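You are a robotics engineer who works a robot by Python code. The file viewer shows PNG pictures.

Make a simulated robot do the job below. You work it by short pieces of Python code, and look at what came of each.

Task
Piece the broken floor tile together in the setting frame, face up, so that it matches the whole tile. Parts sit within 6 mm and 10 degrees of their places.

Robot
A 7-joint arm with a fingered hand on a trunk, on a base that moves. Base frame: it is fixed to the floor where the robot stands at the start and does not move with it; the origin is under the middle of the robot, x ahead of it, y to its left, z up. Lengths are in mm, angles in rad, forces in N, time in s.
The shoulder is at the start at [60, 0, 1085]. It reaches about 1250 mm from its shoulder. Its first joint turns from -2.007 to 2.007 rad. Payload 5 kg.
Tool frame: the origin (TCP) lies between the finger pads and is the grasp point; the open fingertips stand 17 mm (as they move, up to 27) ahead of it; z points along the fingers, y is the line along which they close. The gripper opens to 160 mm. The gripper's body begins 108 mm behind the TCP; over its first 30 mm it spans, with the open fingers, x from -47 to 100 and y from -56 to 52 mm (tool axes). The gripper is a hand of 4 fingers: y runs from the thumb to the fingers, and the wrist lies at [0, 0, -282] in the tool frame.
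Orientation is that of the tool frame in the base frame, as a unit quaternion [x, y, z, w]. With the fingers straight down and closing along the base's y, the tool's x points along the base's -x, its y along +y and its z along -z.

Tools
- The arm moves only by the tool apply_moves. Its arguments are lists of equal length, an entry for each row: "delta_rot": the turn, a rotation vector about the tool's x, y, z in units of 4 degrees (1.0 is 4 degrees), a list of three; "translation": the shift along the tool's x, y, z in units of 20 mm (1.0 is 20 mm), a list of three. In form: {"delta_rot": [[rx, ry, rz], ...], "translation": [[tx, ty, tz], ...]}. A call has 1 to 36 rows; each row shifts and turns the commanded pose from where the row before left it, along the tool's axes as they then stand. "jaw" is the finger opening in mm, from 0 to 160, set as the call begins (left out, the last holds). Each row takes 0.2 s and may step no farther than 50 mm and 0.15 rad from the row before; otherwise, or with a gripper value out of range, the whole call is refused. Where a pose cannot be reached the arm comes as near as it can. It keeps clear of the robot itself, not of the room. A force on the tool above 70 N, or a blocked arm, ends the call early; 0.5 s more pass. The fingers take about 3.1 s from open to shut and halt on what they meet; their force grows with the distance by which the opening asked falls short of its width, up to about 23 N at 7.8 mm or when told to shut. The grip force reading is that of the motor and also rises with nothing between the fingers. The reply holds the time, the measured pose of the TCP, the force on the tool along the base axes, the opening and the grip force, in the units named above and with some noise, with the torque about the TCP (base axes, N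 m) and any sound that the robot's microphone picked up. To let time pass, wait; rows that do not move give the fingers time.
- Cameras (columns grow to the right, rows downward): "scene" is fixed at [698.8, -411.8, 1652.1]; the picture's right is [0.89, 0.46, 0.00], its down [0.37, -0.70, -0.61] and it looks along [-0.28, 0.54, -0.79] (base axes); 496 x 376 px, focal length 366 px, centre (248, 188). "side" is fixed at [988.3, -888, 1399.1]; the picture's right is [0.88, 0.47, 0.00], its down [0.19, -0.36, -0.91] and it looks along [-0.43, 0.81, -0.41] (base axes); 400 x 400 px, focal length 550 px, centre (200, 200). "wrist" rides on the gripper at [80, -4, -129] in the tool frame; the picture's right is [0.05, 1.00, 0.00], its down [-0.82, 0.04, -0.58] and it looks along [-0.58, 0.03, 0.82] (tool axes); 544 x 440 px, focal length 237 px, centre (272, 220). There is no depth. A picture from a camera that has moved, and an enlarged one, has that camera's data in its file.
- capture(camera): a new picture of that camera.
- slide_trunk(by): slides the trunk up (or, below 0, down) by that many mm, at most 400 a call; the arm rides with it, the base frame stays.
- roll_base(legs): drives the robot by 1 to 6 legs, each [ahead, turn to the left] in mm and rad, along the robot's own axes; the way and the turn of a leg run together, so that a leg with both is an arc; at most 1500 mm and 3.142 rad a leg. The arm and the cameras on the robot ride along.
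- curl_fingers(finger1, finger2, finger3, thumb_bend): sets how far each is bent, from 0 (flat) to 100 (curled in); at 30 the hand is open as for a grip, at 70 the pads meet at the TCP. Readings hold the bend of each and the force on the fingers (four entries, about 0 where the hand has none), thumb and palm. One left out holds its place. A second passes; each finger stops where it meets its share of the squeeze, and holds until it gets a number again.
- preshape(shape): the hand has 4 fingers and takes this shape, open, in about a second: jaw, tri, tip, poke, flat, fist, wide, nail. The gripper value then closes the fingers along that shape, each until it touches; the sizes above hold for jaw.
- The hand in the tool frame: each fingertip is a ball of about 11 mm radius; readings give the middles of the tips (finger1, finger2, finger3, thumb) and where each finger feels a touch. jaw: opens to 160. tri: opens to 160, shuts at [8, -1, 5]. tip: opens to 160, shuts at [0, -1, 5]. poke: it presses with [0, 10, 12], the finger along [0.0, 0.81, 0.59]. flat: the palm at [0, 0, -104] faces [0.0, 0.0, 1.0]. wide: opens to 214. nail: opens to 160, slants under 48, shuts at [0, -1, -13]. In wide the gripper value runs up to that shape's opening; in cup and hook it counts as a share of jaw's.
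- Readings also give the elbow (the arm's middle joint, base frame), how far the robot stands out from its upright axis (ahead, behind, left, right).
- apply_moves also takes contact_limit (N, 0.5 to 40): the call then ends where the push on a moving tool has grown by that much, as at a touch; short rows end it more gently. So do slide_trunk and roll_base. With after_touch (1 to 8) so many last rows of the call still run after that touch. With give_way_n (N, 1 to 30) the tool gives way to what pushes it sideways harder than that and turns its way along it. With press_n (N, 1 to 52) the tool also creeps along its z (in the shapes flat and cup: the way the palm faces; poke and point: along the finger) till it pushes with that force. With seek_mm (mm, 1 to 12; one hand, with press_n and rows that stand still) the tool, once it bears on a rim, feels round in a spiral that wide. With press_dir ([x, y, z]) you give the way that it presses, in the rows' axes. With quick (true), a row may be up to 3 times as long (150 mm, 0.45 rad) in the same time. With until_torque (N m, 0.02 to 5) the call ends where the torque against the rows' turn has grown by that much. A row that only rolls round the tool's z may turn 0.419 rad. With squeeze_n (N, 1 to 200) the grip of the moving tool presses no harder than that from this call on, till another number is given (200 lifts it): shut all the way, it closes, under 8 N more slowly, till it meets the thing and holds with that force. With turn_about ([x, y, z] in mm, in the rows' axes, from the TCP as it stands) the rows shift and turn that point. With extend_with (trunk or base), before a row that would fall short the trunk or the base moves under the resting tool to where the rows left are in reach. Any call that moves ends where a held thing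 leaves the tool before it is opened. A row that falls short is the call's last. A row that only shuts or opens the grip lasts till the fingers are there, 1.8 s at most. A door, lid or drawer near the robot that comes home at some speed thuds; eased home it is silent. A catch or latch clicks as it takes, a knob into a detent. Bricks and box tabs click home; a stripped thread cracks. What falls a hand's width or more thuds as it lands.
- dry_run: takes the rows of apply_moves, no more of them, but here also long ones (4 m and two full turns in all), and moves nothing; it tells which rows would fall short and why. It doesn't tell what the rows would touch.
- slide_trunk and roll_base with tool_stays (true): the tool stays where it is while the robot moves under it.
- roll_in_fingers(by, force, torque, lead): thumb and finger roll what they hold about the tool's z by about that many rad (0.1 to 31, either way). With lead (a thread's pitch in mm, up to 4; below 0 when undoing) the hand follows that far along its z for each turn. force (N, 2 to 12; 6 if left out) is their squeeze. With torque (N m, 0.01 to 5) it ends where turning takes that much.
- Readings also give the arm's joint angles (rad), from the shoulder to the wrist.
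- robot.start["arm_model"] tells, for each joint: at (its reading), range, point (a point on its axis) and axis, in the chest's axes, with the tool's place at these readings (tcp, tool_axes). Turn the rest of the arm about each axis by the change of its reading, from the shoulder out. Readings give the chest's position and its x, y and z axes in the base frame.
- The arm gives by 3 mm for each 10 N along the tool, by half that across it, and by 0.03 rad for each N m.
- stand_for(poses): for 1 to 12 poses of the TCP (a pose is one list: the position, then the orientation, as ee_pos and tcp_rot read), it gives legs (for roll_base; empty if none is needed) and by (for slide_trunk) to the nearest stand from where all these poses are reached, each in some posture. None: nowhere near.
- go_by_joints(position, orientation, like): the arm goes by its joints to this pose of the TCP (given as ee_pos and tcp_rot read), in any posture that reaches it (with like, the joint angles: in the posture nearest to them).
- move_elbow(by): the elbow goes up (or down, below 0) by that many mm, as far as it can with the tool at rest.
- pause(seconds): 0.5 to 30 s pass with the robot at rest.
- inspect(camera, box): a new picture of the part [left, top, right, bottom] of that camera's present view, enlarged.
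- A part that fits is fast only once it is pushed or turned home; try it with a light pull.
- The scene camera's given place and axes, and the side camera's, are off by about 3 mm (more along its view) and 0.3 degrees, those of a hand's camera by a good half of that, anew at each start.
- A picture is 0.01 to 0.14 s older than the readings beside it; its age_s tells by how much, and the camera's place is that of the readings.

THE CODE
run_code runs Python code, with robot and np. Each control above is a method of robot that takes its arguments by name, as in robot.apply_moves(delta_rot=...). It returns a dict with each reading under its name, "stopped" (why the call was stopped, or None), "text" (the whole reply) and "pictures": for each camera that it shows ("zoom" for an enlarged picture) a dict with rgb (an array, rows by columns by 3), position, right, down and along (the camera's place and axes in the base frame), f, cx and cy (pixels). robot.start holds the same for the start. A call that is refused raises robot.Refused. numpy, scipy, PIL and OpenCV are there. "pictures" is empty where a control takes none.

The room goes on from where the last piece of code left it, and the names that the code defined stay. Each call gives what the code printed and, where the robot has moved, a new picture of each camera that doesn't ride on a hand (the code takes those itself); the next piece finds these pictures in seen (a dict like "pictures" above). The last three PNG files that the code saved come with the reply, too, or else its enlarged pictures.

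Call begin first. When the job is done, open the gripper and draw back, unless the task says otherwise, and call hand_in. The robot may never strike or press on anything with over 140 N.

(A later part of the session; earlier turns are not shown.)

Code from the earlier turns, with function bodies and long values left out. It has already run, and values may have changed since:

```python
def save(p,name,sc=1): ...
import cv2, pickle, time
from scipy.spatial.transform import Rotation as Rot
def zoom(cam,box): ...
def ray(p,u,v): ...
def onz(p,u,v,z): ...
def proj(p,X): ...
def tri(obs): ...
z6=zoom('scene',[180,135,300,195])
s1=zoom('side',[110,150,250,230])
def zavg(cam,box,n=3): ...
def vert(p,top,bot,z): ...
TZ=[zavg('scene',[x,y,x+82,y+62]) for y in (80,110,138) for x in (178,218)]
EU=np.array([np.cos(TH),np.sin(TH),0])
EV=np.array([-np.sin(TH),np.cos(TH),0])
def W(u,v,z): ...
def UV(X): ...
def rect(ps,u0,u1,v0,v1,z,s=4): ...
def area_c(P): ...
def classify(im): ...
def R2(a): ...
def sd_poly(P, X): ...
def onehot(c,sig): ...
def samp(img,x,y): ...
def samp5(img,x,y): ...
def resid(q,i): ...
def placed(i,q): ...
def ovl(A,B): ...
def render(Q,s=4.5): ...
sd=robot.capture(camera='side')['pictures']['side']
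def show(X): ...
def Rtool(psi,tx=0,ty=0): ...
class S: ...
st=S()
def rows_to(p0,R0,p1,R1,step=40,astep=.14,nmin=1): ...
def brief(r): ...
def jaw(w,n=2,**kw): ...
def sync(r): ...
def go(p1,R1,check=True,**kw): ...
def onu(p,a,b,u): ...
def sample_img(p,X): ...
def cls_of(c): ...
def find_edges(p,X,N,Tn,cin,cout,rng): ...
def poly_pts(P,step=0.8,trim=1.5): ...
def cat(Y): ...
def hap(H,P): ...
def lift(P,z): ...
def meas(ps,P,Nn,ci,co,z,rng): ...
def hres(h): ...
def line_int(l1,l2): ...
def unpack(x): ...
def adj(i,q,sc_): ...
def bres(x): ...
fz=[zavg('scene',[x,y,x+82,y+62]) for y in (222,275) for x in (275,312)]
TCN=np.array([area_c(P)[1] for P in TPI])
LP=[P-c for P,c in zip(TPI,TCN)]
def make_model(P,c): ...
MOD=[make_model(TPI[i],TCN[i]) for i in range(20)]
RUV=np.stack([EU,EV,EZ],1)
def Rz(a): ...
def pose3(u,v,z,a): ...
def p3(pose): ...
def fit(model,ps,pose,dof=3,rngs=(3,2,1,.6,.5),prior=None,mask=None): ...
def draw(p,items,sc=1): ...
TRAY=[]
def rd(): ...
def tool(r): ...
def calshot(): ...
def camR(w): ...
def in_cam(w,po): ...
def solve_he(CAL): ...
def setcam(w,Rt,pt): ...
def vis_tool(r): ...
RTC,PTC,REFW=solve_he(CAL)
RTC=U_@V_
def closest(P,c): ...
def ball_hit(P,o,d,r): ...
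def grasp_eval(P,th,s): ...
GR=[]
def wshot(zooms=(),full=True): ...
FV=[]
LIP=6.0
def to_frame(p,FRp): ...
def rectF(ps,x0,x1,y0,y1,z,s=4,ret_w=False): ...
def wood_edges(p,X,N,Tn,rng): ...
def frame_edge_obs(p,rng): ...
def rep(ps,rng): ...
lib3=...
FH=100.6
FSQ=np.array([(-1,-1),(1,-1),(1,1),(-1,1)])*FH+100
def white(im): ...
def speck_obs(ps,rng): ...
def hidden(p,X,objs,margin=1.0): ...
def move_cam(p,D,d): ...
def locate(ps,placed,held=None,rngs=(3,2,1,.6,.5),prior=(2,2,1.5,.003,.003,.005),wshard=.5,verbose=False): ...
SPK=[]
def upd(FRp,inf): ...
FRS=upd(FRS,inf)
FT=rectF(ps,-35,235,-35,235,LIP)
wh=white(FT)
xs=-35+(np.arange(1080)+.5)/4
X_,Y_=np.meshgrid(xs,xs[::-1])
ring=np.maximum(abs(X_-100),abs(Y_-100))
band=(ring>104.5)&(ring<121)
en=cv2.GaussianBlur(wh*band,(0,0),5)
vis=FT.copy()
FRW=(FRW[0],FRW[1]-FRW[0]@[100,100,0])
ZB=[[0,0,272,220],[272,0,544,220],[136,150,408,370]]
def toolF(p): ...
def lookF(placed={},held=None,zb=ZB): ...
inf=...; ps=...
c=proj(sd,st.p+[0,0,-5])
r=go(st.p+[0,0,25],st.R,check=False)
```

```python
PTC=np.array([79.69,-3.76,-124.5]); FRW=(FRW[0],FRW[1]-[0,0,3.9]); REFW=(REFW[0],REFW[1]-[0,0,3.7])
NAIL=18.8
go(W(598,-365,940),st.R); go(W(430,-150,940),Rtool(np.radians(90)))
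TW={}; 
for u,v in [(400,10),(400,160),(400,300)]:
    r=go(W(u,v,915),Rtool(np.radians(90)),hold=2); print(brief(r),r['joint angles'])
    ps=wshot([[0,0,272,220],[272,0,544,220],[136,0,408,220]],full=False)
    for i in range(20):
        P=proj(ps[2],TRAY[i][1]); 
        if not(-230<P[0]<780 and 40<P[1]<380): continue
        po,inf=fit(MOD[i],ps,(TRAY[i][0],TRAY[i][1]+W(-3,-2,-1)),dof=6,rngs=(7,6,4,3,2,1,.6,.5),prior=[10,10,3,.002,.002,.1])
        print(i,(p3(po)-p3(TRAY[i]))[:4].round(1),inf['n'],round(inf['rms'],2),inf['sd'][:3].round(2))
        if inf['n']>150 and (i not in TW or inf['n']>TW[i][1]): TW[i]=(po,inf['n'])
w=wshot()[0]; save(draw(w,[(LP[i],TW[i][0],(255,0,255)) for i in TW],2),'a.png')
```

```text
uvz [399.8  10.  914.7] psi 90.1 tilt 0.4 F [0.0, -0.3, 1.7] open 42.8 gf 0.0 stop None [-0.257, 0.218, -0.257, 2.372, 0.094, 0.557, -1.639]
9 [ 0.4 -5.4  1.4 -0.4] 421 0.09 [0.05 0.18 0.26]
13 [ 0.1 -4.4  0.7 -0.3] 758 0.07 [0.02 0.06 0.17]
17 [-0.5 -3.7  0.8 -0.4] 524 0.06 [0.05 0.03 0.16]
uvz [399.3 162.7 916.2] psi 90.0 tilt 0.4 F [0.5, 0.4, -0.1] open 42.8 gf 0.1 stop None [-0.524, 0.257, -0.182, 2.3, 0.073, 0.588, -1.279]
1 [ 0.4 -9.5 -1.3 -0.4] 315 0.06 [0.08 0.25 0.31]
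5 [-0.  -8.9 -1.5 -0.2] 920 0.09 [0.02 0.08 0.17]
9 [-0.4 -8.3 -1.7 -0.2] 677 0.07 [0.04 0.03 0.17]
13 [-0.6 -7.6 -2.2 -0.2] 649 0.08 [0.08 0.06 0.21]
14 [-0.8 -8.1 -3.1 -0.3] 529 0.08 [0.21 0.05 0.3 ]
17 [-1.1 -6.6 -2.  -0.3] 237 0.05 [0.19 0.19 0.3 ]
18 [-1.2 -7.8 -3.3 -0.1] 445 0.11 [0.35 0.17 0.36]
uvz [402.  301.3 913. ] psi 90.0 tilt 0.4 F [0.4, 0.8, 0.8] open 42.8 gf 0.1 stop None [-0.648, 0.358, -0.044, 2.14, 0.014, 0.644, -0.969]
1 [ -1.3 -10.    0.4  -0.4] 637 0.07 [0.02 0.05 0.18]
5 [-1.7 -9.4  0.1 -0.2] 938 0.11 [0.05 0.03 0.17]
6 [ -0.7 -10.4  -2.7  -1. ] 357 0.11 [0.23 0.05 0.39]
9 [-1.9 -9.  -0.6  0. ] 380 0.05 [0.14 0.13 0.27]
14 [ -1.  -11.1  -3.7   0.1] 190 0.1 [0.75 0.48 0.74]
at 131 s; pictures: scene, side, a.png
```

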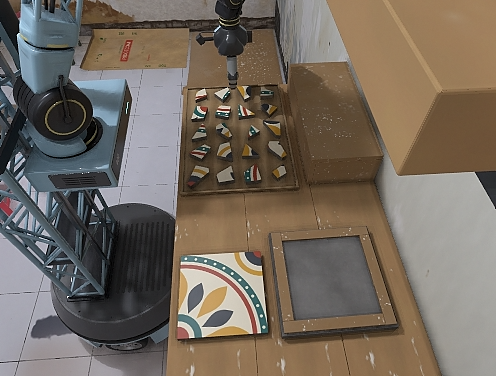

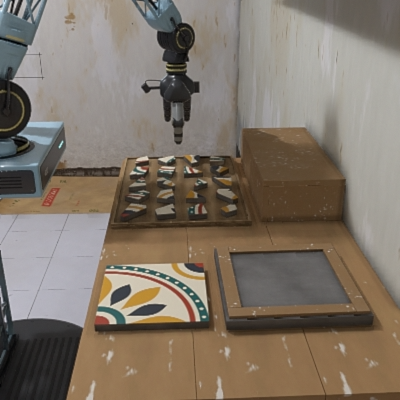

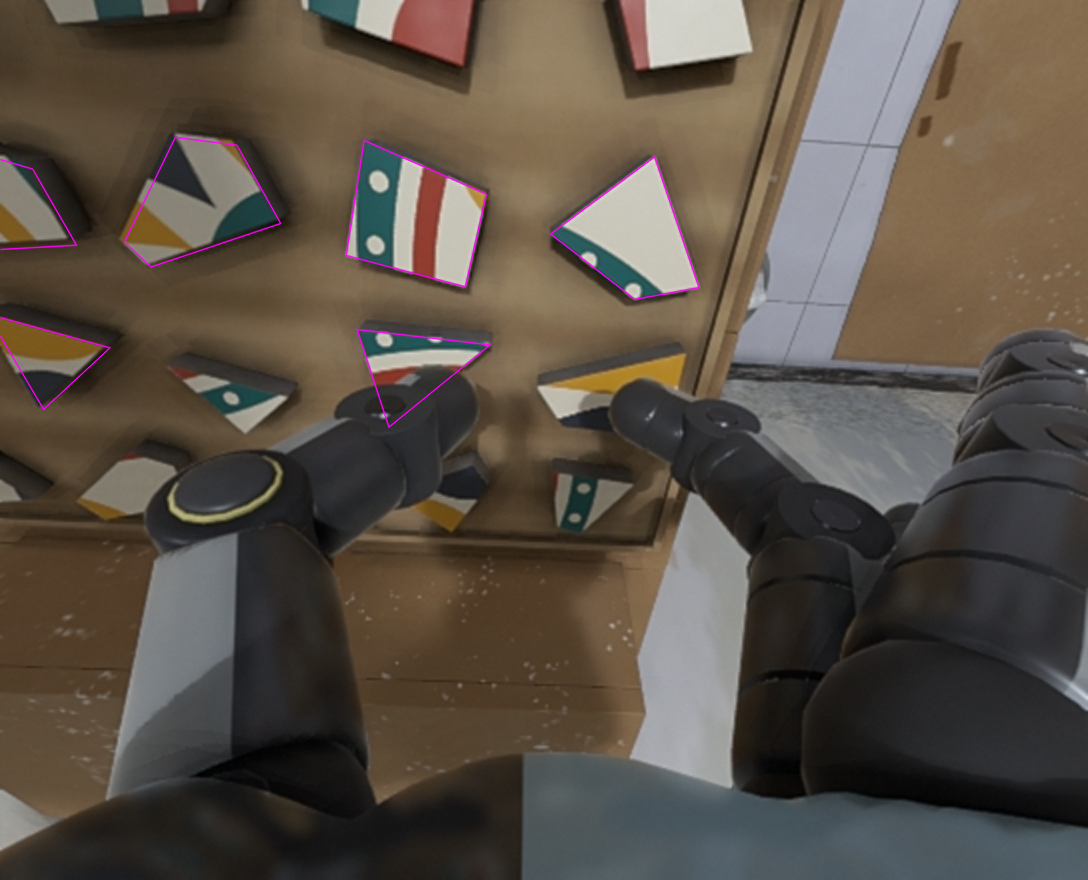

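```python
TRAYW={i:(RUV@Rz(np.radians(p3(TRAY[i])[3]-.3)),TRAY[i][1]+W(-.5,-5.5-.012*p3(TRAY[i])[1],-1.5)) for i in range(20)}
def hand_spheres(w):
    h=w/2
    return np.array([(0,-h-13,4.4,13),(0,-h-17,8,10),(0,-h-19,-8,12.5),(0,-h-24,-20,13),(0,-h-36,-38,13),(0,-h-48,-54,17),(0,-60,-90,20),
      (0,h+11,5.5,11),(0,h+20,-4,11),(0,h+30,-14,12),(0,h+38,-32,11),(0,h+46,-50,13),
      (30,124,-14,12),(-30,124,-14,12),(30,105,-38,13),(-30,105,-38,13),(30,85,-60,14),(-30,85,-60,14),(85,0,-129,25)])
def sd_true(P,X): 
    return np.array([closest(P,x)[1]*(1 if sd_poly(P,x)>0 else -1) for x in X])
def clear_prism(C,rad,P,ztop):
    d=np.maximum(sd_true(P,C[:,:2]),0); dz=np.maximum(C[:,2]-ztop,0); return (np.hypot(d,dz)-rad).min()
BOX=np.array([(590,-70),(805,-70),(805,390),(590,390.)]); WALL=np.array([(798,-900),(900,-900),(900,500),(798,500.)])
def hand_uv(c,psi,z,w):
    S_=hand_spheres(w); y=np.array([np.cos(psi),np.sin(psi)]);x=np.array([-y[1],y[0]])
    return np.c_[c+S_[:,:1]*x+S_[:,1:2]*y,z-S_[:,2]],S_[:,3]
def tray_poly(i): q=p3(TRAYW[i]); return LP[i]@R2(np.radians(q[3])).T+q[:2]
def pick_clear(i,g,left,extra=9,hz=8):
    q=p3(TRAYW[i]); a=np.radians(q[3]); C,rad=hand_uv(q[:2]+R2(a)@g['mid'],a+g['th'],820.5+hz,g['w']+extra)
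    cs=min([clear_prism(C[:9],rad[:9],tray_poly(j),820.5) for j in left if j!=i and np.linalg.norm(TRAYW[j][1]-TRAYW[i][1])<140]+[99])
    return cs,clear_prism(C,rad,BOX,905)
def place_clear(i,g):
    c=UV(FRW[1]+FRW[0]@np.r_[TCN[i]+g['mid'],0]); C,rad=hand_uv(c,g['th'],842,g['w']+12); return clear_prism(C,rad,WALL,2000)
OPT={}
for i in range(20):
    seen_={}; 
    for g in GR[i]:
        if g['cost']>GR[i][0]['cost']+14 or g['w']>62: continue
        seen_.setdefault(g['edges'],g)
    OPT[i]=list(seen_.values())
    print(i,' | '.join(f"th{np.degrees(g['th']):.0f} a{g['ang']:.0f} w{g['w']:.0f} psi{(np.degrees(g['th'])+p3(TRAYW[i])[3]+180)%360-180:.0f} c{pick_clear(i,g,range(20))[0]:.0f} box{min(99,pick_clear(i,g,[])[1]):.0f} wall{min(99,place_clear(i,g)):.0f}" for g in OPT[i]))
```

```text
0 th249 a4 w37 psi117 c24 box99 wall99 | th69 a5 w37 psi-63 c23 box99 wall99 | th315 a7 w37 psi-177 c-3 box99 wall91 | th135 a7 w37 psi3 c2 box99 wall99
1 th192 a14 w38 psi-47 c28 box99 wall33 | th84 a13 w49 psi-155 c2 box99 wall69 | th267 a15 w49 psi28 c4 box85 wall14 | th15 a16 w38 psi136 c26 box99 wall-12
2 th168 a12 w39 psi-175 c3 box54 wall99 | th348 a13 w39 psi5 c5 box4 wall99
3 th315 a7 w46 psi-14 c3 box-14 wall64 | th135 a7 w46 psi166 c5 box-17 wall99
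4 th0 a0 w41 psi166 c2 box99 wall99 | th180 a0 w41 psi-14 c4 box99 wall99 | th279 a9 w60 psi85 c2 box99 wall99 | th96 a10 w60 psi-98 c7 box99 wall99
5 th3 a3 w51 psi-106 c6 box99 wall-9 | th183 a4 w51 psi74 c7 box99 wall32 | th93 a4 w43 psi-16 c3 box86 wall88 | th273 a4 w43 psi164 c-0 box99 wall18
6 th51 a25 w36 psi-159 c4 box76 wall49 | th228 a25 w36 psi18 c2 box19 wall74 | th99 a29 w38 psi-111 c23 box64 wall99 | th282 a29 w38 psi72 c20 box72 wall65
7 th81 a13 w50 psi130 c16 box4 wall99 | th258 a12 w50 psi-53 c13 box-14 wall93 | th174 a17 w33 psi-137 c11 box3 wall99 | th354 a17 w33 psi43 c11 box-14 wall64
8 th339 a17 w30 psi171 c5 box99 wall75 | th156 a18 w30 psi-12 c8 box99 wall99
9 th195 a15 w32 psi33 c15 box95 wall99 | th15 a16 w32 psi-147 c15 box99 wall99
10 th15 a21 w23 psi-35 c23 box4 wall99 | th192 a23 w23 psi142 c24 box67 wall99 | th243 a28 w25 psi-167 c7 box50 wall99 | th63 a31 w27 psi13 c7 box-9 wall99
11 th90 a17 w36 psi11 c4 box-14 wall99 | th267 a19 w36 psi-172 c6 box-17 wall99 | th312 a26 w41 psi-127 c14 box4 wall99
12 th3 a3 w54 psi55 c10 box99 wall-8 | th183 a3 w54 psi-125 c12 box99 wall32 | th264 a13 w36 psi-44 c11 box99 wall20 | th84 a14 w36 psi136 c9 box99 wall75
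13 th288 a11 w40 psi177 c2 box99 wall24 | th108 a12 w40 psi-3 c-2 box90 wall90 | th192 a14 w59 psi81 c1 box99 wall33 | th12 a15 w59 psi-99 c-4 box99 wall-8
14 th183 a26 w32 psi-119 c22 box66 wall99 | th132 a27 w33 psi-170 c5 box70 wall99 | th3 a27 w32 psi61 c20 box51 wall85 | th312 a28 w33 psi10 c4 box16 wall99
15 th264 a11 w33 psi28 c16 box-14 wall99 | th84 a12 w33 psi-152 c15 box-15 wall99
16 th105 a15 w35 psi-32 c16 box99 wall99 | th282 a15 w35 psi145 c18 box99 wall35
17 th252 a4 w48 psi12 c4 box89 wall72 | th72 a4 w48 psi-168 c2 box99 wall99 | th171 a13 w42 psi-69 c22 box99 wall88 | th351 a14 w42 psi111 c25 box99 wall40
18 th93 a3 w43 psi-173 c3 box60 wall99 | th273 a3 w43 psi7 c0 box12 wall99
19 th186 a5 w29 psi123 c30 box19 wall84 | th6 a5 w29 psi-57 c28 box5 wall31 | th81 a13 w38 psi18 c11 box-14 wall99 | th261 a14 w38 psi-162 c10 box-17 wall59
at 131 s; pictures: none, as the robot has not moved
```

```python
lib4=r'''
def cur_psi():
    a=np.arctan2(st.R[:,1]@EV,st.R[:,1]@EU); st.psi=st.psi+(a-st.psi+np.pi)%(2*np.pi)-np.pi; return st.psi
def travel(p,psi,**kw):
    """straight move with an unwrapped turn"""
    p0=st.p.copy(); a0=cur_psi(); n=int(max(1,np.ceil(abs(psi-a0)/2.0)))
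    for k in range(1,n+1):
        r=go(p0+(p-p0)*k/n,Rtool(a0+(psi-a0)*k/n),**kw); cur_psi()
        if r['stopped']: raise RuntimeError(r['stopped'])
    return r
def wrap_to(a,lo): return (a-lo)%(2*np.pi)+lo
def box_for(X,half=62):
    w=setcam(dict(f=236.8,cx=272,cy=220),st.R,st.p+[0,0,-1.2]); P=proj(w,X); hw=half*544/440
    x=float(np.clip(P[0],hw,544-hw)); y=float(np.clip(P[1],half,440-half)); return [round(x-hw),round(y-half),round(x+hw),round(y+half)]
def see_shard(i,po,wide=True,tilt=.003,half=75):
    ps=wshot([box_for(po[1],half)],full=False)
    po,inf=fit(MOD[i],ps,po,dof=6,rngs=(5,4,3,2,1,.6,.4) if wide else (2.5,2,1,.6,.4),prior=[8,8,3,tilt,tilt,.15])
    return po,inf,ps[0]
def in_tool(po): return st.R.T@po[0],st.R.T@(po[1]-st.p-[0,0,-1.2])
def from_tool(h): return st.R@h[0],st.R@h[1]+st.p+[0,0,-1.2]
def hdesc(h):
    n=-h[0][:,2]; return f"at {h[1].round(2)} tilt(x,y) {np.degrees(n[:2]).round(2)} yaw {np.degrees(np.arctan2(h[0][1,0],h[0][1,1])):.2f}"
def grasp_target(po,g,hz):
    R,t=po; a=np.radians(p3(po)[3]); return t+R@np.r_[g['mid'],0]+[0,0,hz+1.2],a+g['th']
def approach(i,g,po,hz=8,extra=9,lo=-2.9,ztr=935):
    p,psi=grasp_target(po,g,hz); psi=wrap_to(psi,lo)
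    if np.linalg.norm(p[:2]-st.p[:2])>5 or abs(psi-cur_psi())>.1:
        if st.p[2]<ztr-1: go(np.r_[st.p[:2],ztr],st.R)
        travel(np.r_[p[:2],ztr],psi,jaw=float(g['w']+extra))
    else: jaw(float(g['w']+extra),3)
    go(p+[0,0,24],Rtool(psi),hold=2)
    po,inf,im=see_shard(i,po); assert inf['n']>120,inf['n']
    p,psi=grasp_target(po,g,hz); go(p+[0,0,15],Rtool(psi),check=False,hold=1)
    po,inf,im=see_shard(i,po,False); p,psi=grasp_target(po,g,hz)
    r=go(p,Rtool(psi),check=False,step=5,hold=1,contact_limit=4)
    if r['stopped']: raise RuntimeError('touch on the way down')
    for k in range(3):
        po,inf,im=see_shard(i,po,False); p,psi=grasp_target(po,g,hz); e=p-st.p
        if abs(e[2])<.3 and np.linalg.norm(e[:2])<.9: break
        if k<2: r=go(p,Rtool(psi),check=False,hold=1)
    print('ready',i,hdesc(in_tool(po)),inf['n'],'err',e.round(2)); return po,im
def close(i,po,sq=6,lift=8):
    r=jaw(0,1,squeeze_n=sq); r=jaw(0,4); print('shut',r['opening'],r['finger forces'],r['fingertips'][1],r['fingertips'][3])
    po,inf,im=see_shard(i,po,True,.05); h=in_tool(po); print(' held',hdesc(h),inf['n'])
    r=go(st.p+[0,0,lift],st.R,check=False,step=4,hold=2)
    po,inf,im=see_shard(i,from_tool(h),True,.1); h=in_tool(po); print(' lifted',hdesc(h),inf['n'],round(inf['rms'],2),r['opening'],r['finger forces'])
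    return h,im
'''
exec(lib4); st.psi=np.pi/2
i=17; g=OPT[17][2]
po,im=approach(i,g,TRAYW[i],hz=8); save(draw(im,[(LP[i],po,(255,0,255))],2),'a.png')
print(st.r['joint angles'])
```

```text
ready 17 at [ 2.85 -1.76  8.01] tilt(x,y) [-0.1   0.04] yaw -81.02 286 err [-0.59  0.26 -0.01]
[-0.319, 0.387, -0.468, 2.487, 0.529, 0.344, 0.593]
at 140 s; pictures: scene, side, a.png
```

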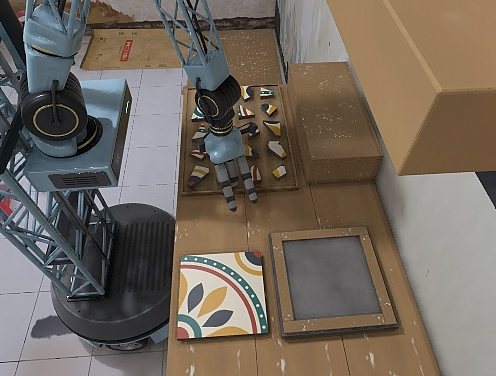

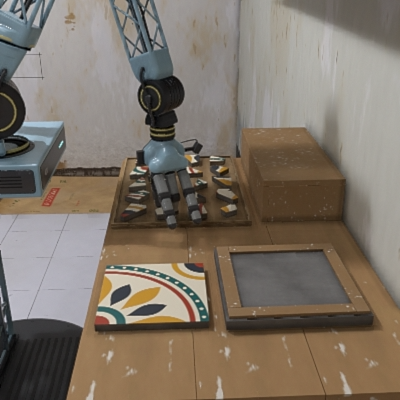

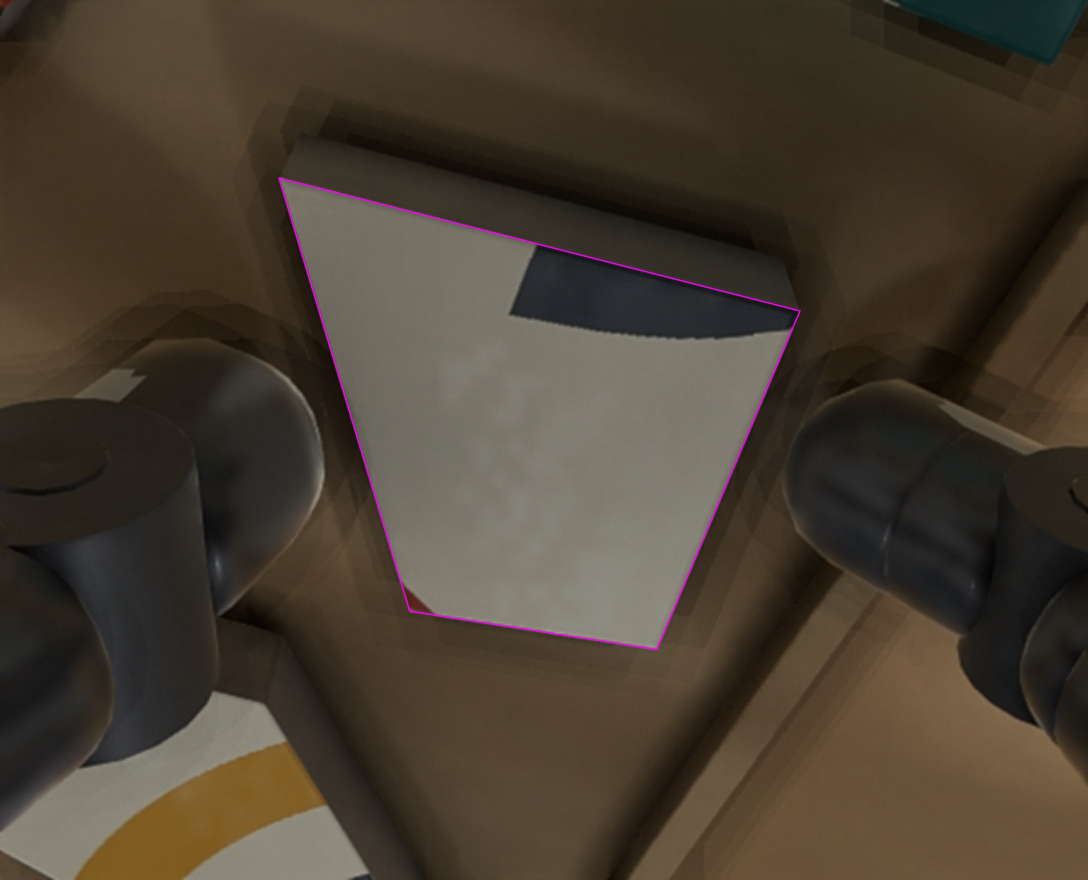

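```python
h,im=close(i,po,6); print(st.r['text'])
for k in range(3):
    robot.pause(seconds=4); po,inf,im=see_shard(i,from_tool(h),False,.1); h=in_tool(po); print(hdesc(h),inf['n'],inf['sd'].round(3))
save(draw(im,[(LP[i],po,(255,0,255))],2),'a.png')
```

```text
shut 37.5 [0.0, 5.0, 0.0, 0.1, 4.9, 0.1] [0.2, 29.3, 5.6] [-0.4, -30.7, 3.8]
 held at [ 3.07 -1.34  8.16] tilt(x,y) [-0.11  0.26] yaw -80.93 248
 lifted at [ 2.98 -1.37  8.41] tilt(x,y) [-0.45  0.53] yaw -80.89 248 0.06 37.6 [0.1, 4.9, 0.1, 0.0, 4.8, 0.1]
time_s: 143.6
ee_pos: [325.9, 156.2, 838.5]
tcp_rot: [0.897, 0.443, 0.004, -0.001]
force: [0.8, 0.5, -0.6]
mean force: [0.09, -0.06, -0.65]
wrist_torque: [0.02, -0.01, 0.0]
opening: 37.6
gripper_force: 5.5
shape: tip
bend: [27.0, 61.0, 27.0, 61.0]
finger forces: [0.1, 4.9, 0.1, 0.0, 4.8, 0.1]
fingertips: [[30.0, 94.0, 5.0], [0.2, 29.3, 5.6], [-30.1, 94.9, 3.7], [-0.4, -30.7, 3.8]]
touch: [-, [2.1, 20.7, 6.6], -, [2.2, -21.8, 8.0]]
joint angles: [-0.346, 0.368, -0.492, 2.489, 0.506, 0.361, 0.616]
elbow: [125.1, 141.2, 1534.7]
joints allow a turn about the tool's z of: [1.396, -4.363]
trunk travel left (down, up): [-440.0, 550.0]
robot x, y, heading: [-76.3, -47.5, 0.557]
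stands out: [550.0, 310.0, 350.0, 350.0]
chest position: [-76.8, -46.3, 1086.2]
chest axes: [[0.8489, 0.5285, 0.0], [-0.5285, 0.8489, -0.0001], [0.0, 0.0001, 1.0]]
at [ 2.98 -1.37  8.41] tilt(x,y) [-0.45  0.53] yaw -80.89 246 [0.094 0.107 0.24  0.006 0.006 0.002]
at [ 2.99 -1.37  8.41] tilt(x,y) [-0.45  0.51] yaw -80.89 247 [0.092 0.106 0.236 0.006 0.006 0.002]
at [ 2.99 -1.37  8.41] tilt(x,y) [-0.45  0.52] yaw -80.89 249 [0.09  0.105 0.231 0.006 0.006 0.002]
at 156 s; pictures: scene, side, a.png
```

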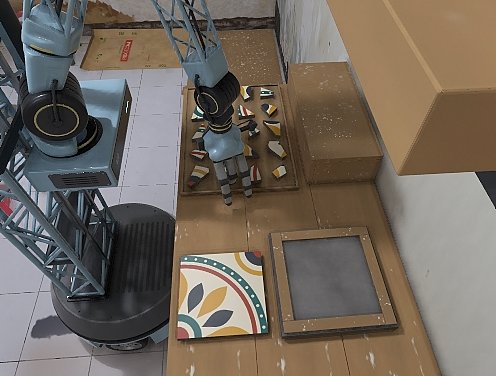

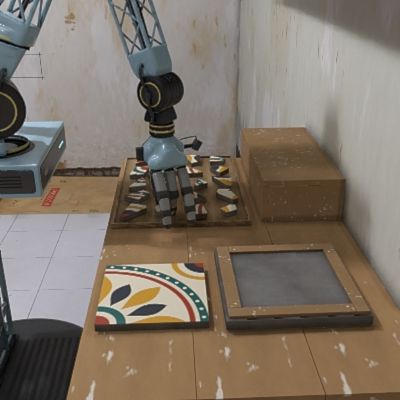

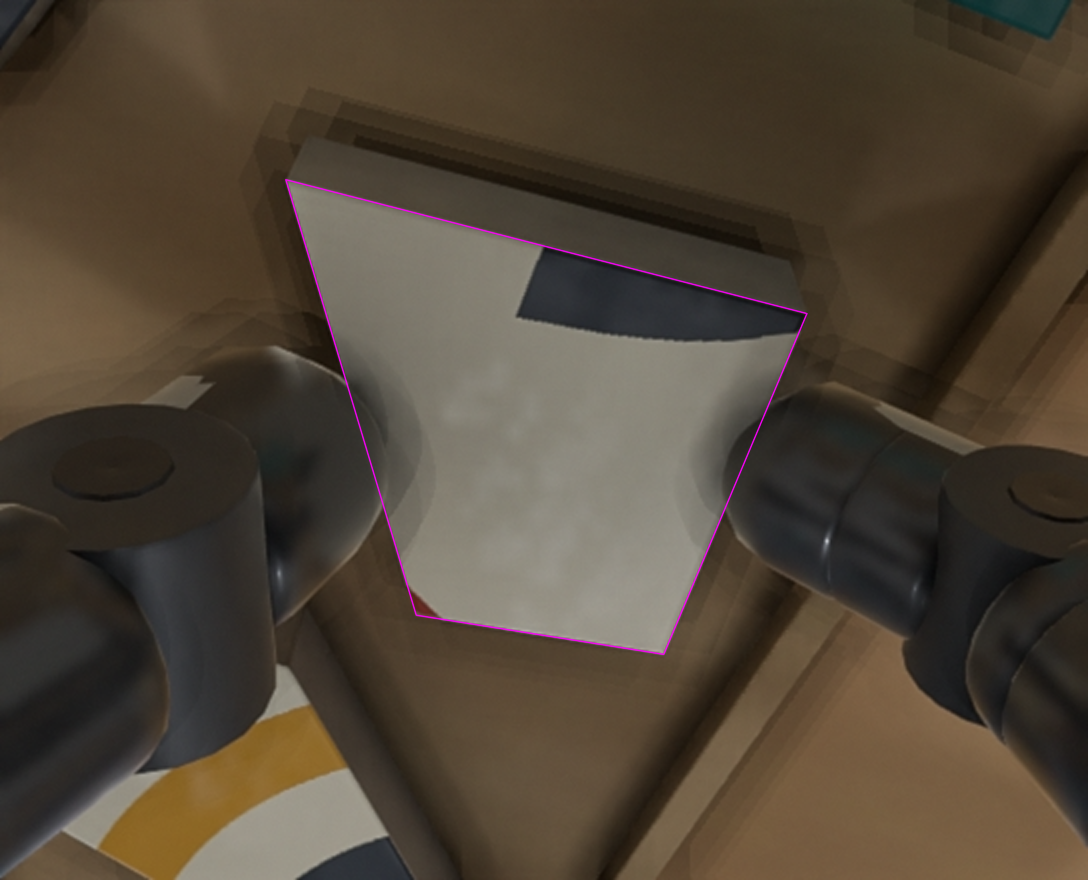

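```python
r=jaw(32,6); print(r['opening'],r['bend'],r['finger forces'],r['fingertips'])
po,inf,im=see_shard(i,from_tool(h),False,.1); h=in_tool(po); print(hdesc(h),inf['n'])
r=robot.pause(seconds=2); print(r['opening'],r['bend'],r['finger forces'],r['fingertips'])
```

```text
37.6 [27.0, 61.0, 27.0, 61.0] [0.1, 4.9, 0.0, 0.1, 4.6, 0.1] [[30.0, 94.0, 5.0], [0.2, 29.3, 5.6], [-30.1, 94.9, 3.7], [-0.4, -30.7, 3.8]]
at [ 2.99 -1.37  8.41] tilt(x,y) [-0.45  0.52] yaw -80.89 247
37.6 [27.0, 61.0, 27.0, 61.0] [0.0, 4.9, 0.0, 0.0, 4.7, 0.0] [[30.0, 94.0, 5.0], [0.2, 29.3, 5.6], [-30.1, 94.9, 3.7], [-0.4, -30.7, 3.8]]
at 159 s; pictures: scene, side, 340_zoom.png
```

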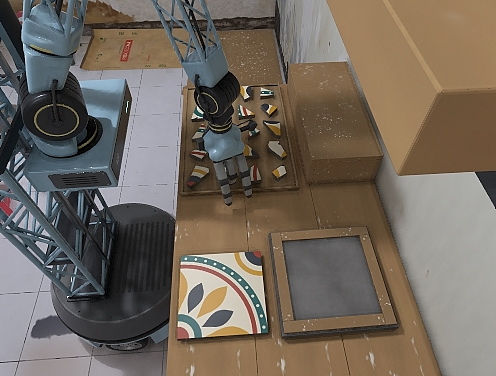

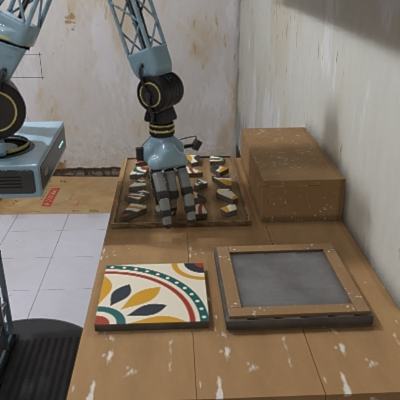

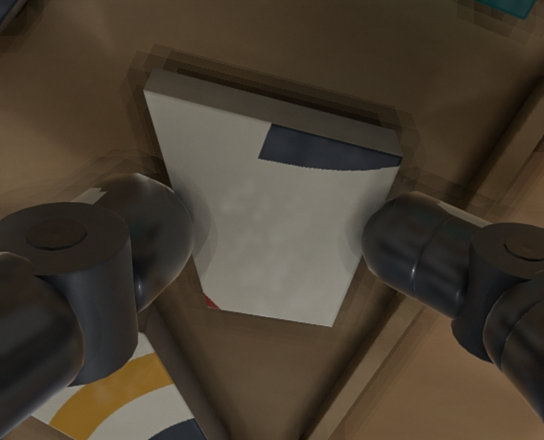

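```python
r=robot.curl_fingers(finger1=0,finger3=0); print(r['text'])
po,inf,im=see_shard(i,from_tool(h),False,.1); h=in_tool(po); print(hdesc(h),inf['n'])
r=go(st.p+[0,0,1],st.R,check=False,hold=4); print(r['opening'],r['bend'],r['finger forces'],r['fingertips'])
po,inf,im=see_shard(i,from_tool(h),False,.1); h=in_tool(po); print(hdesc(h),inf['n'])
```

```text
time_s: 160.0
ee_pos: [325.9, 156.3, 838.4]
tcp_rot: [0.897, 0.443, 0.004, -0.001]
force: [-0.7, -0.1, -0.4]
mean force: [-0.01, 0.01, -0.64]
wrist_torque: [0.01, 0.0, 0.01]
opening: 126.5
gripper_force: 5.4
shape: fingers
bend: [17.0, 61.0, 16.0, 61.0]
finger forces: [0.0, 5.0, 0.0, 0.1, 4.6, 0.1]
fingertips: [[30.5, 107.0, -0.6], [0.2, 29.3, 5.6], [-29.9, 108.1, -1.6], [-0.4, -30.7, 3.8]]
touch: [-, [2.4, 21.4, 8.1], -, [2.1, -21.0, 6.8]]
joint angles: [-0.346, 0.368, -0.492, 2.489, 0.506, 0.361, 0.618]
elbow: [121.4, 139.5, 1536.0]
trunk travel left (down, up): [-440.0, 550.0]
robot x, y, heading: [-76.3, -47.5, 0.557]
stands out: [550.0, 310.0, 350.0, 350.0]
chest position: [-76.8, -46.3, 1086.2]
chest axes: [[0.8489, 0.5285, -0.0001], [-0.5285, 0.8489, -0.0001], [0.0, 0.0001, 1.0]]
at [ 3.   -0.98  8.43] tilt(x,y) [-0.47 -0.28] yaw -80.88 248
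128.0 [15.0, 61.0, 15.0, 61.0] [0.1, 5.0, 0.0, 0.1, 4.7, 0.0] [[30.2, 109.2, -2.3], [0.2, 29.3, 5.6], [-30.1, 108.1, -2.0], [-0.4, -30.7, 3.8]]
at [ 2.99 -0.98  8.45] tilt(x,y) [-0.5  -0.29] yaw -80.88 246
at 161 s; pictures: scene, side, 344_zoom.png, 346_zoom.png
```

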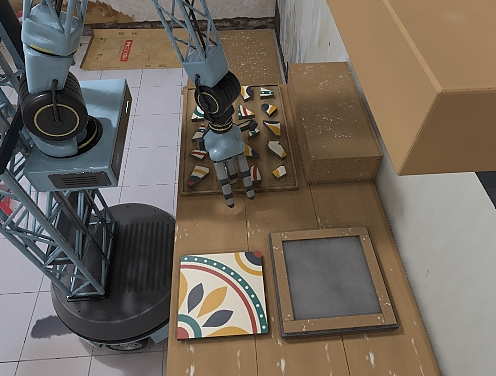

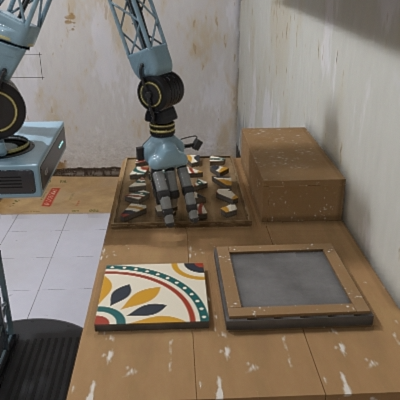

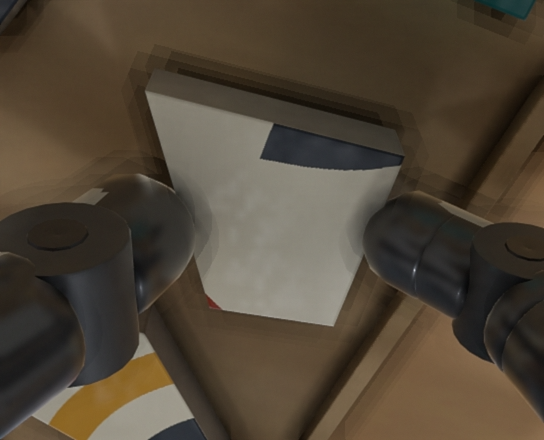

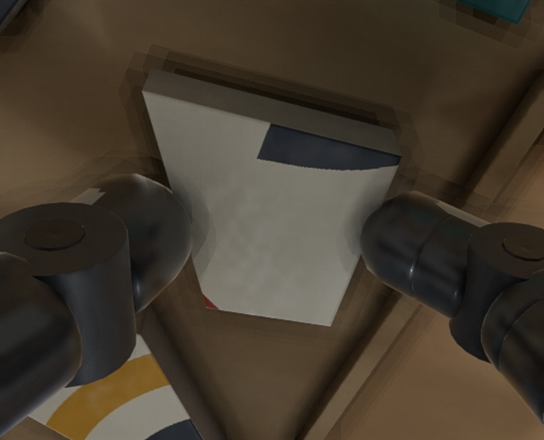

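```python
go(st.p+[0,0,80],st.R)
def FtoW(x,y,z): return FRW[1]+FRW[0]@np.array([x,y,z],float)
r=travel(FtoW(100,100,90),np.radians(-20)); r=go(FtoW(100,100,33),st.R,hold=2); print(brief(r),r['bend'])
def poseF(po): return FRW[0].T@po[0],FRW[0].T@(po[1]-FRW[1])
def q3(po): R,t=po; return np.r_[t,np.degrees(np.arctan2(R[1,0]-R[0,1],R[0,0]+R[1,1])),np.degrees(R[:2,2])]
def look_held(i,h,placed,tilt=.03,wide=False):
    pw=from_tool(h); v=wshot([box_for(pw[1],75)]+ZB,full=False); ps=[to_frame(p,FRW) for p in v]
    po,inf=fit(MOD[i],ps[:1],poseF(pw),dof=6,rngs=(5,4,3,2,1,.6,.4) if wide else (1.5,1,.6,.4),prior=[8,8,3,tilt,tilt,.15])
    h=in_tool((FRW[0]@po[0],FRW[1]+FRW[0]@po[1]))
    ps,li=locate(ps,placed,(i,po)); po=(li['D']@po[0],li['D']@po[1]+li['d'])
    return po,h,ps,inf,li
po,h,ps,inf,li=look_held(i,h,{}); print(q3(po).round(2),hdesc(h),inf['n'],li['n'],li['rms'],li['sd'][:3].round(2))
r=go(st.p-[0,0,po[1][2]-14.3],st.R,check=False,step=4,hold=2)
po,h,ps,inf,li=look_held(i,h,{}); print(q3(po).round(2),hdesc(h),inf['n'],li['n'],li['rms'],r['force'])
r=jaw(50,5); print(r['shape'],r['opening'],r['bend'],r['fingertips'])
po2,h2,ps,inf,li=look_held(i,h,{},wide=True); print(q3(po2).round(2),inf['n'],li['n'],li['rms'])
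save(draw(ps[0],[(LP[i],po2,(255,0,255))],2),'a.png')
```

```text
STOPPED stopped in row 1: the held thing left the tool; the commanded pose is now the measured one
Traceback (most recent call last):
  File "code40", line 4, in <module>
    r=travel(FtoW(100,100,90),np.radians(-20)); r=go(FtoW(100,100,33),st.R,hold=2); print(brief(r),r['bend'])
RuntimeError: stopped in row 1: the held thing left the tool; the commanded pose is now the measured one
at 163 s; pictures: scene, side
```

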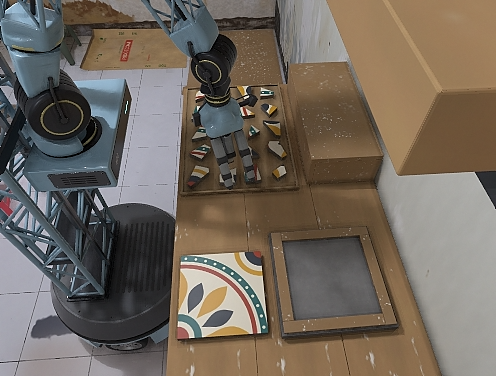

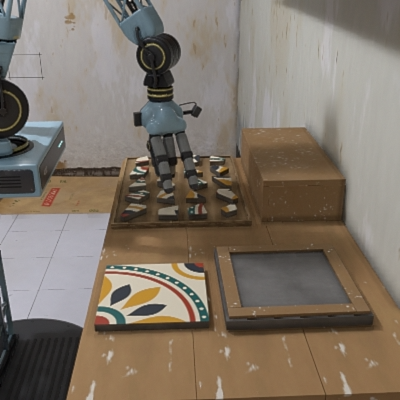

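```python
print(st.r['text'])
w=wshot()[0]; save(w,'a.png',2)
save(zoom('side',[125,175,225,230]),'b.png',2)
```

```text
time_s: 162.6
ee_pos: [326.3, 157.3, 921.9]
tcp_rot: [0.898, 0.44, 0.001, 0.001]
force: [0.3, 0.1, 0.7]
wrist_torque: [0.01, -0.03, 0.01]
opening: 128.5
gripper_force: 0.0
shape: fingers
bend: [10.0, 66.0, 10.0, 62.0]
finger forces: [0.1, 0.0, 0.1, 0.0, 0.1, 0.0]
fingertips: [[29.5, 114.8, -6.7], [0.9, 20.3, 4.2], [-30.0, 115.3, -8.2], [-0.3, -24.5, 2.5]]
joint angles: [-0.553, 0.183, -0.7, 2.45, 0.223, 0.557, 0.888]
elbow: [53.1, 81.7, 1568.6]
joints allow a turn about the tool's z of: [0.698, -4.189]
trunk travel left (down, up): [-441.0, 549.0]
robot x, y, heading: [-76.5, -47.6, 0.557]
stands out: [551.0, 310.0, 350.0, 350.0]
chest position: [-77.3, -46.2, 1086.2]
chest axes: [[0.8488, 0.5286, 0.0001], [-0.5286, 0.8488, -0.0005], [-0.0004, 0.0003, 1.0]]
stopped in row 1: the held thing left the tool; the commanded pose is now the measured one
at 163 s; pictures: a.png, b.png
```

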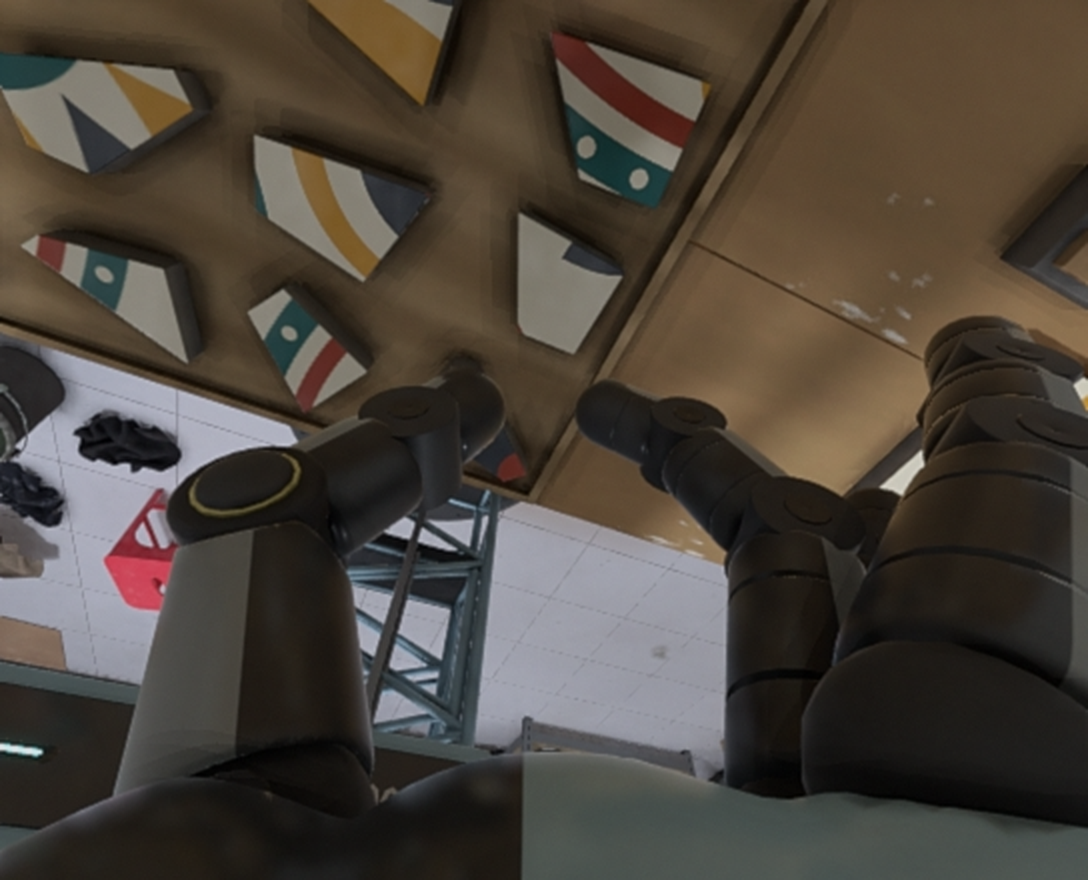

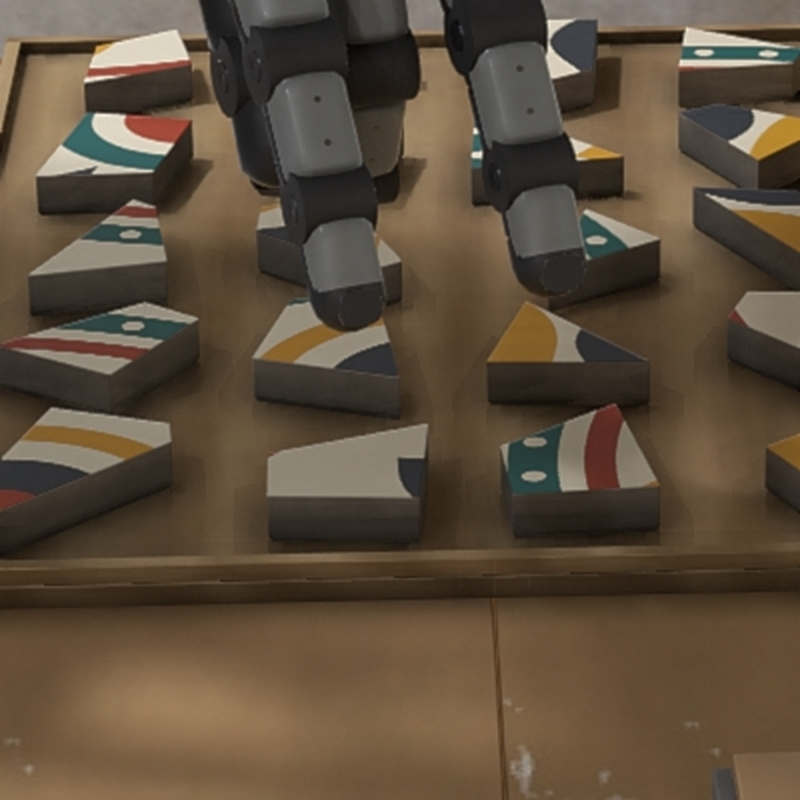

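```python
KNOWN=('time_s','ee_pos','tcp_rot','force','mean force','wrist_torque','opening','gripper_force','shape','bend','finger forces','fingertips','touch','joint angles','elbow','joints allow','trunk travel','robot x','stands out','chest')
LOG=[]
def note_extra(r):
    for l in r['text'].split('\n'):
        if not l.startswith(KNOWN): print('  !!',l); LOG.append((r['time_s'],l))
    return r
def am(**kw): st.r=note_extra(robot.apply_moves(**kw)); return st.r
def jaw(w,n=2,**kw): return am(delta_rot=[[0,0,0]]*n,translation=[[0,0,0]]*n,jaw=float(w),**kw)
def ramp(D,vmax,acc):
    n=1
    while True:
        k=np.arange(n); v=np.minimum(vmax,acc*np.minimum(k+1,n-k))
        if v.sum()>=D: return v/v.sum()
        n+=1
def _go(p1,R1,step=40,astep=.14,nmin=1,hold=0,acc=None,**kw):
    p1=np.asarray(p1,float); rv=Rot.from_matrix(st.R.T@R1).as_rotvec(); d=p1-st.p
    D=max(np.linalg.norm(d),np.linalg.norm(rv)/astep*step,1e-6); fr=ramp(D,step,acc or step)
    dr=[];tr=[];R=st.R.copy()
    for f in fr:
        tr.append((R.T@d*f/20).tolist()); dr.append((np.degrees(rv*f)/4).tolist()); R=R@Rot.from_rotvec(rv*f).as_matrix()
    if len(dr)+hold>36:
        Rm=st.R@Rot.from_rotvec(rv/2).as_matrix(); r=_go(st.p+d/2,Rm,step,astep,acc=acc,**kw)
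        return r if r['stopped'] else _go(p1,R1,step,astep,hold=hold,acc=acc,**kw)
    r=am(delta_rot=dr+[[0,0,0]]*hold,translation=tr+[[0,0,0]]*hold,**kw)
    if r['stopped']: sync(r)
    else: st.p=p1.copy(); st.R=R1.copy()
    return r
r=go(st.p+[0,0,10],Rtool(cur_psi()))
r=robot.preshape(shape='tip'); print(r['bend'])
for w_,kw in [(50,{}),(35,{}),(20,{}),(10,{}),(0,{}),(50,{}),(30,dict(squeeze_n=200)),(0,{}),(50,{})]:
    r=jaw(w_,1,**kw); r=jaw(w_,5); print(w_,r['opening'],r['bend'],r['fingertips'])
```

```text
[2.0, 56.0, 1.0, 56.0]
50 49.9 [1.0, 58.0, 2.0, 58.0] [[30.8, 125.4, -13.6], [0.6, 34.8, 6.0], [-30.3, 124.8, -15.1], [-0.3, -37.8, 4.7]]
35 34.9 [1.0, 61.0, 2.0, 61.0] [[30.8, 125.4, -13.6], [-0.1, 28.0, 6.7], [-30.1, 124.1, -14.5], [-0.4, -29.1, 3.8]]
20 20.2 [2.0, 65.0, 1.0, 65.0] [[30.0, 122.8, -12.9], [0.3, 19.5, 6.1], [-30.1, 123.8, -14.5], [0.0, -22.8, 4.1]]
10 10.3 [2.0, 68.0, 1.0, 67.0] [[29.9, 122.7, -13.1], [0.7, 15.3, 6.2], [-30.2, 124.1, -14.8], [-0.1, -18.1, 4.9]]
0 0.0 [21.0, 71.0, 26.0, 70.0] [[29.7, 100.4, 1.4], [0.4, 8.5, 6.3], [-29.9, 95.2, 4.8], [-0.2, -11.2, 3.3]]
50 50.1 [2.0, 58.0, 1.0, 57.0] [[30.2, 122.4, -12.9], [-0.8, 35.3, 5.8], [-30.6, 125.2, -16.1], [0.9, -38.0, 3.7]]
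30 29.7 [2.0, 63.0, 1.0, 63.0] [[29.4, 122.6, -12.6], [-0.5, 26.0, 6.7], [-30.1, 124.9, -15.2], [0.2, -26.5, 3.9]]
0 0.0 [20.0, 71.0, 26.0, 71.0] [[29.7, 102.7, 0.7], [0.2, 6.8, 4.7], [-30.6, 95.7, 4.7], [-0.5, -9.2, 2.9]]
50 49.2 [2.0, 57.0, 1.0, 58.0] [[30.8, 124.7, -15.4], [0.4, 36.3, 5.9], [-30.2, 124.2, -14.5], [1.0, -37.0, 3.8]]
at 187 s; pictures: scene, side
```

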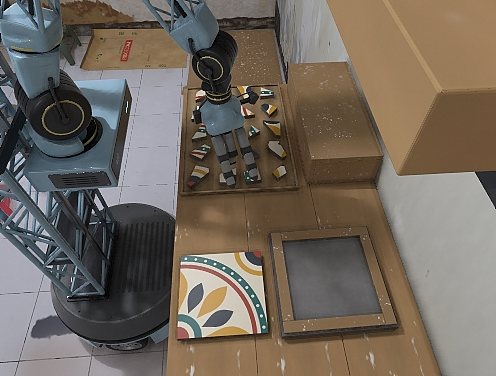

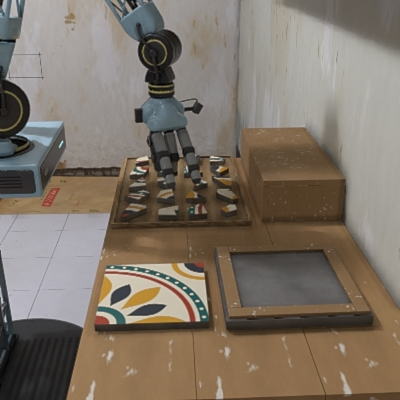

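```python
lib5=r'''
PALT=np.array([(215,210,195),(195,145,45),(160,58,48),(42,98,96),(52,56,70)],np.float32)
def coarse(i,img,x0,y1,s,angs):
    """img: top view, s px/mm, top-left corner at (x0,y1); gives score,x,y,angle"""
    n=int((np.linalg.norm(LP[i],axis=1).max()+3)*s); g=np.arange(-n,n+1)/s; G=np.stack(np.meshgrid(g,-g),-1); best=(-1,)
    im=img.astype(np.float32)
    for a in angs:
        L=G@R2(a); d=sd_poly(LP[i],L); T_=PALT[cat((L+TCN[i]).reshape(-1,2)).reshape(d.shape)]; T_[d>0]=(70,60,50)
        sc=cv2.matchTemplate(im,T_,cv2.TM_CCOEFF_NORMED,mask=np.repeat((d<1.5)[...,None],3,2).astype(np.float32)); sc[~np.isfinite(sc)]=-1
        j,k=np.unravel_index(sc.argmax(),sc.shape)
        if sc[j,k]>best[0]: best=(float(sc[j,k]),x0+(k+n+.5)/s,y1-(j+n+.5)/s,a)
    return best
def refind(i,po,ps,rad=25,dang=40):
    q=p3(po); e=rad+np.linalg.norm(LP[i],axis=1).max()+4
    img=rect(ps,q[0]-e,q[0]+e,q[1]-e,q[1]+e,q[2],1.5); b=coarse(i,img,q[0]-e,q[1]+e,1.5,np.radians(q[3]+np.arange(-dang,dang+1,3)))
    po,inf=fit(MOD[i],ps,pose3(b[1],b[2],q[2],b[3]),dof=6,rngs=(3,2,1,.6,.4),prior=[8,8,3,.003,.003,.15])
    print('refind',i,round(b[0],2),(p3(po)-q)[:4].round(1),inf['n']); return po
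def close(i,po,w,sq=6,lift=4,short=8):
    r=jaw(w-short,1,squeeze_n=sq); r=jaw(w-short,5); print('shut',r['opening'],r['bend'],r['finger forces'],r['fingertips'][1],r['fingertips'][3])
    po,inf,im=see_shard(i,po,True,.05); h=in_tool(po); print(' held',hdesc(h),inf['n'])
    r=go(st.p+[0,0,lift],st.R,check=False,step=2,hold=2)
    po,inf,im=see_shard(i,from_tool(h),True,.1); h=in_tool(po); print(' lifted',hdesc(h),inf['n'],round(inf['rms'],2),r['opening'],r['bend'],r['finger forces'])
    return h,im
'''
exec(lib5)
TRAYW[17]=refind(17,TRAYW[17],wshot([box_for(TRAYW[17][1],90)],full=False))
print(pick_clear(17,g,range(20)))
po,im=approach(17,g,TRAYW[17],hz=5.8)
h,im=close(17,po,g['w'],sq=8)
save(im,'a.png')
```

```text
refind 17 0.94 [  6.   -4.8   3.4 -12.6] 248
(np.float64(22.85294791692688), np.float64(123.62634382698175))
  !! stopped in row 5: the force on the tool changed by as much as was asked; the commanded pose now lies on the row's line, as far along as the tool got
Traceback (most recent call last):
  File "code43", line 29, in <module>
    po,im=approach(17,g,TRAYW[17],hz=5.8)
          ~~~~~~~~^^^^^^^^^^^^^^^^^^^^^^^
RuntimeError: touch on the way down
at 192 s; pictures: scene, side, 377_zoom.png, 384_zoom.png, 386_zoom.png
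```

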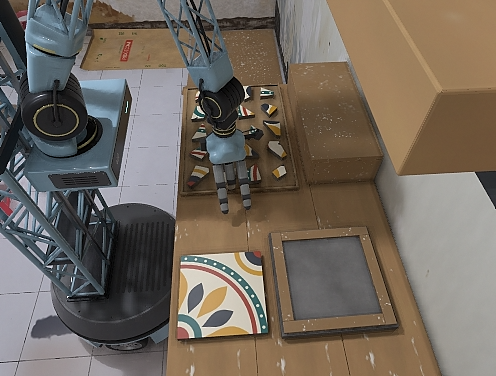

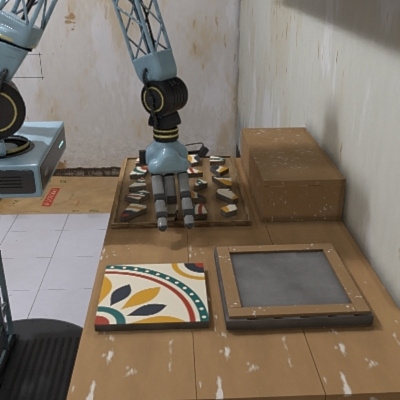

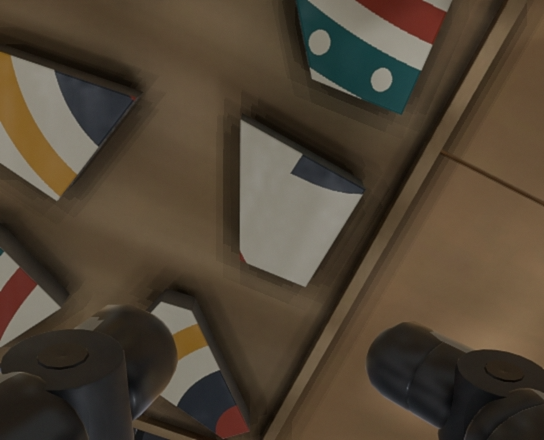

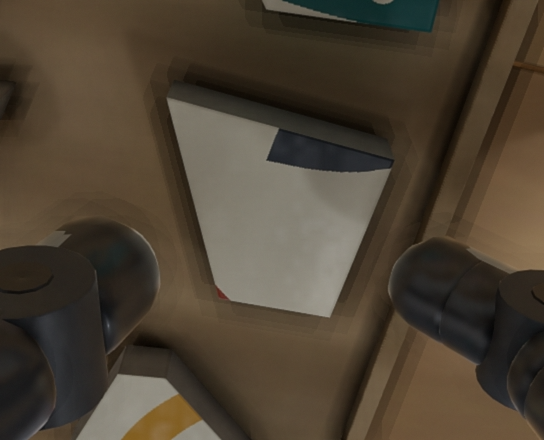

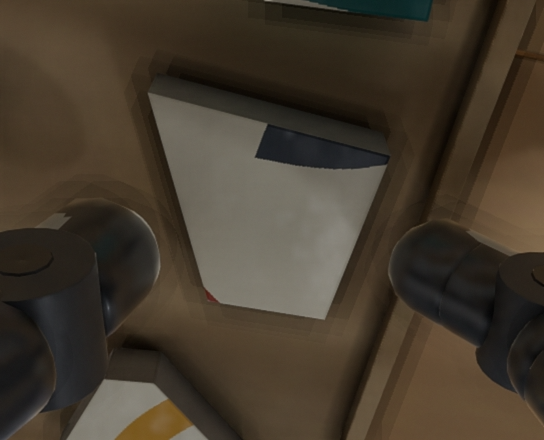

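```python
print(st.r['touch'] if 'touch' in st.r else None, st.r['force'])
po,inf,im=see_shard(17,TRAYW[17]); print(hdesc(in_tool(po))); 
r=go(st.p+[0,0,25],Rtool(cur_psi()),check=False,step=10)
r=go(st.p+[0,0,70],st.R)
for a,b in [((22,598),(24,738)),((966,548),(985,715)),((10,600),(9,740))]:
    X,e=tri([(z6,a[0]/2,a[1]/2),(s1,b[0]/2.5,b[1]/2.5)]);print(show(X),e)
im=rect(TZ,220,600,-110,420,814,2); save(im,'a.png')
```

```text
[None, [-4.1, 37.0, 16.1], None, None] [0.0, 2.2, 1.1]
at [ 2.72 -1.72  6.3 ] tilt(x,y) [-0.07 -0.15] yaw -80.97
[237. -75. 811.] [array([-0.5,  0. ]), array([ 0.3, -0. ])]
[565. -78. 812.] [array([-3.3,  0.4]), array([ 2.7, -0.4])]
[232. -75. 810.] [array([-1.1,  0.1]), array([ 0.8, -0. ])]
at 194 s; pictures: scene, side, a.png
```

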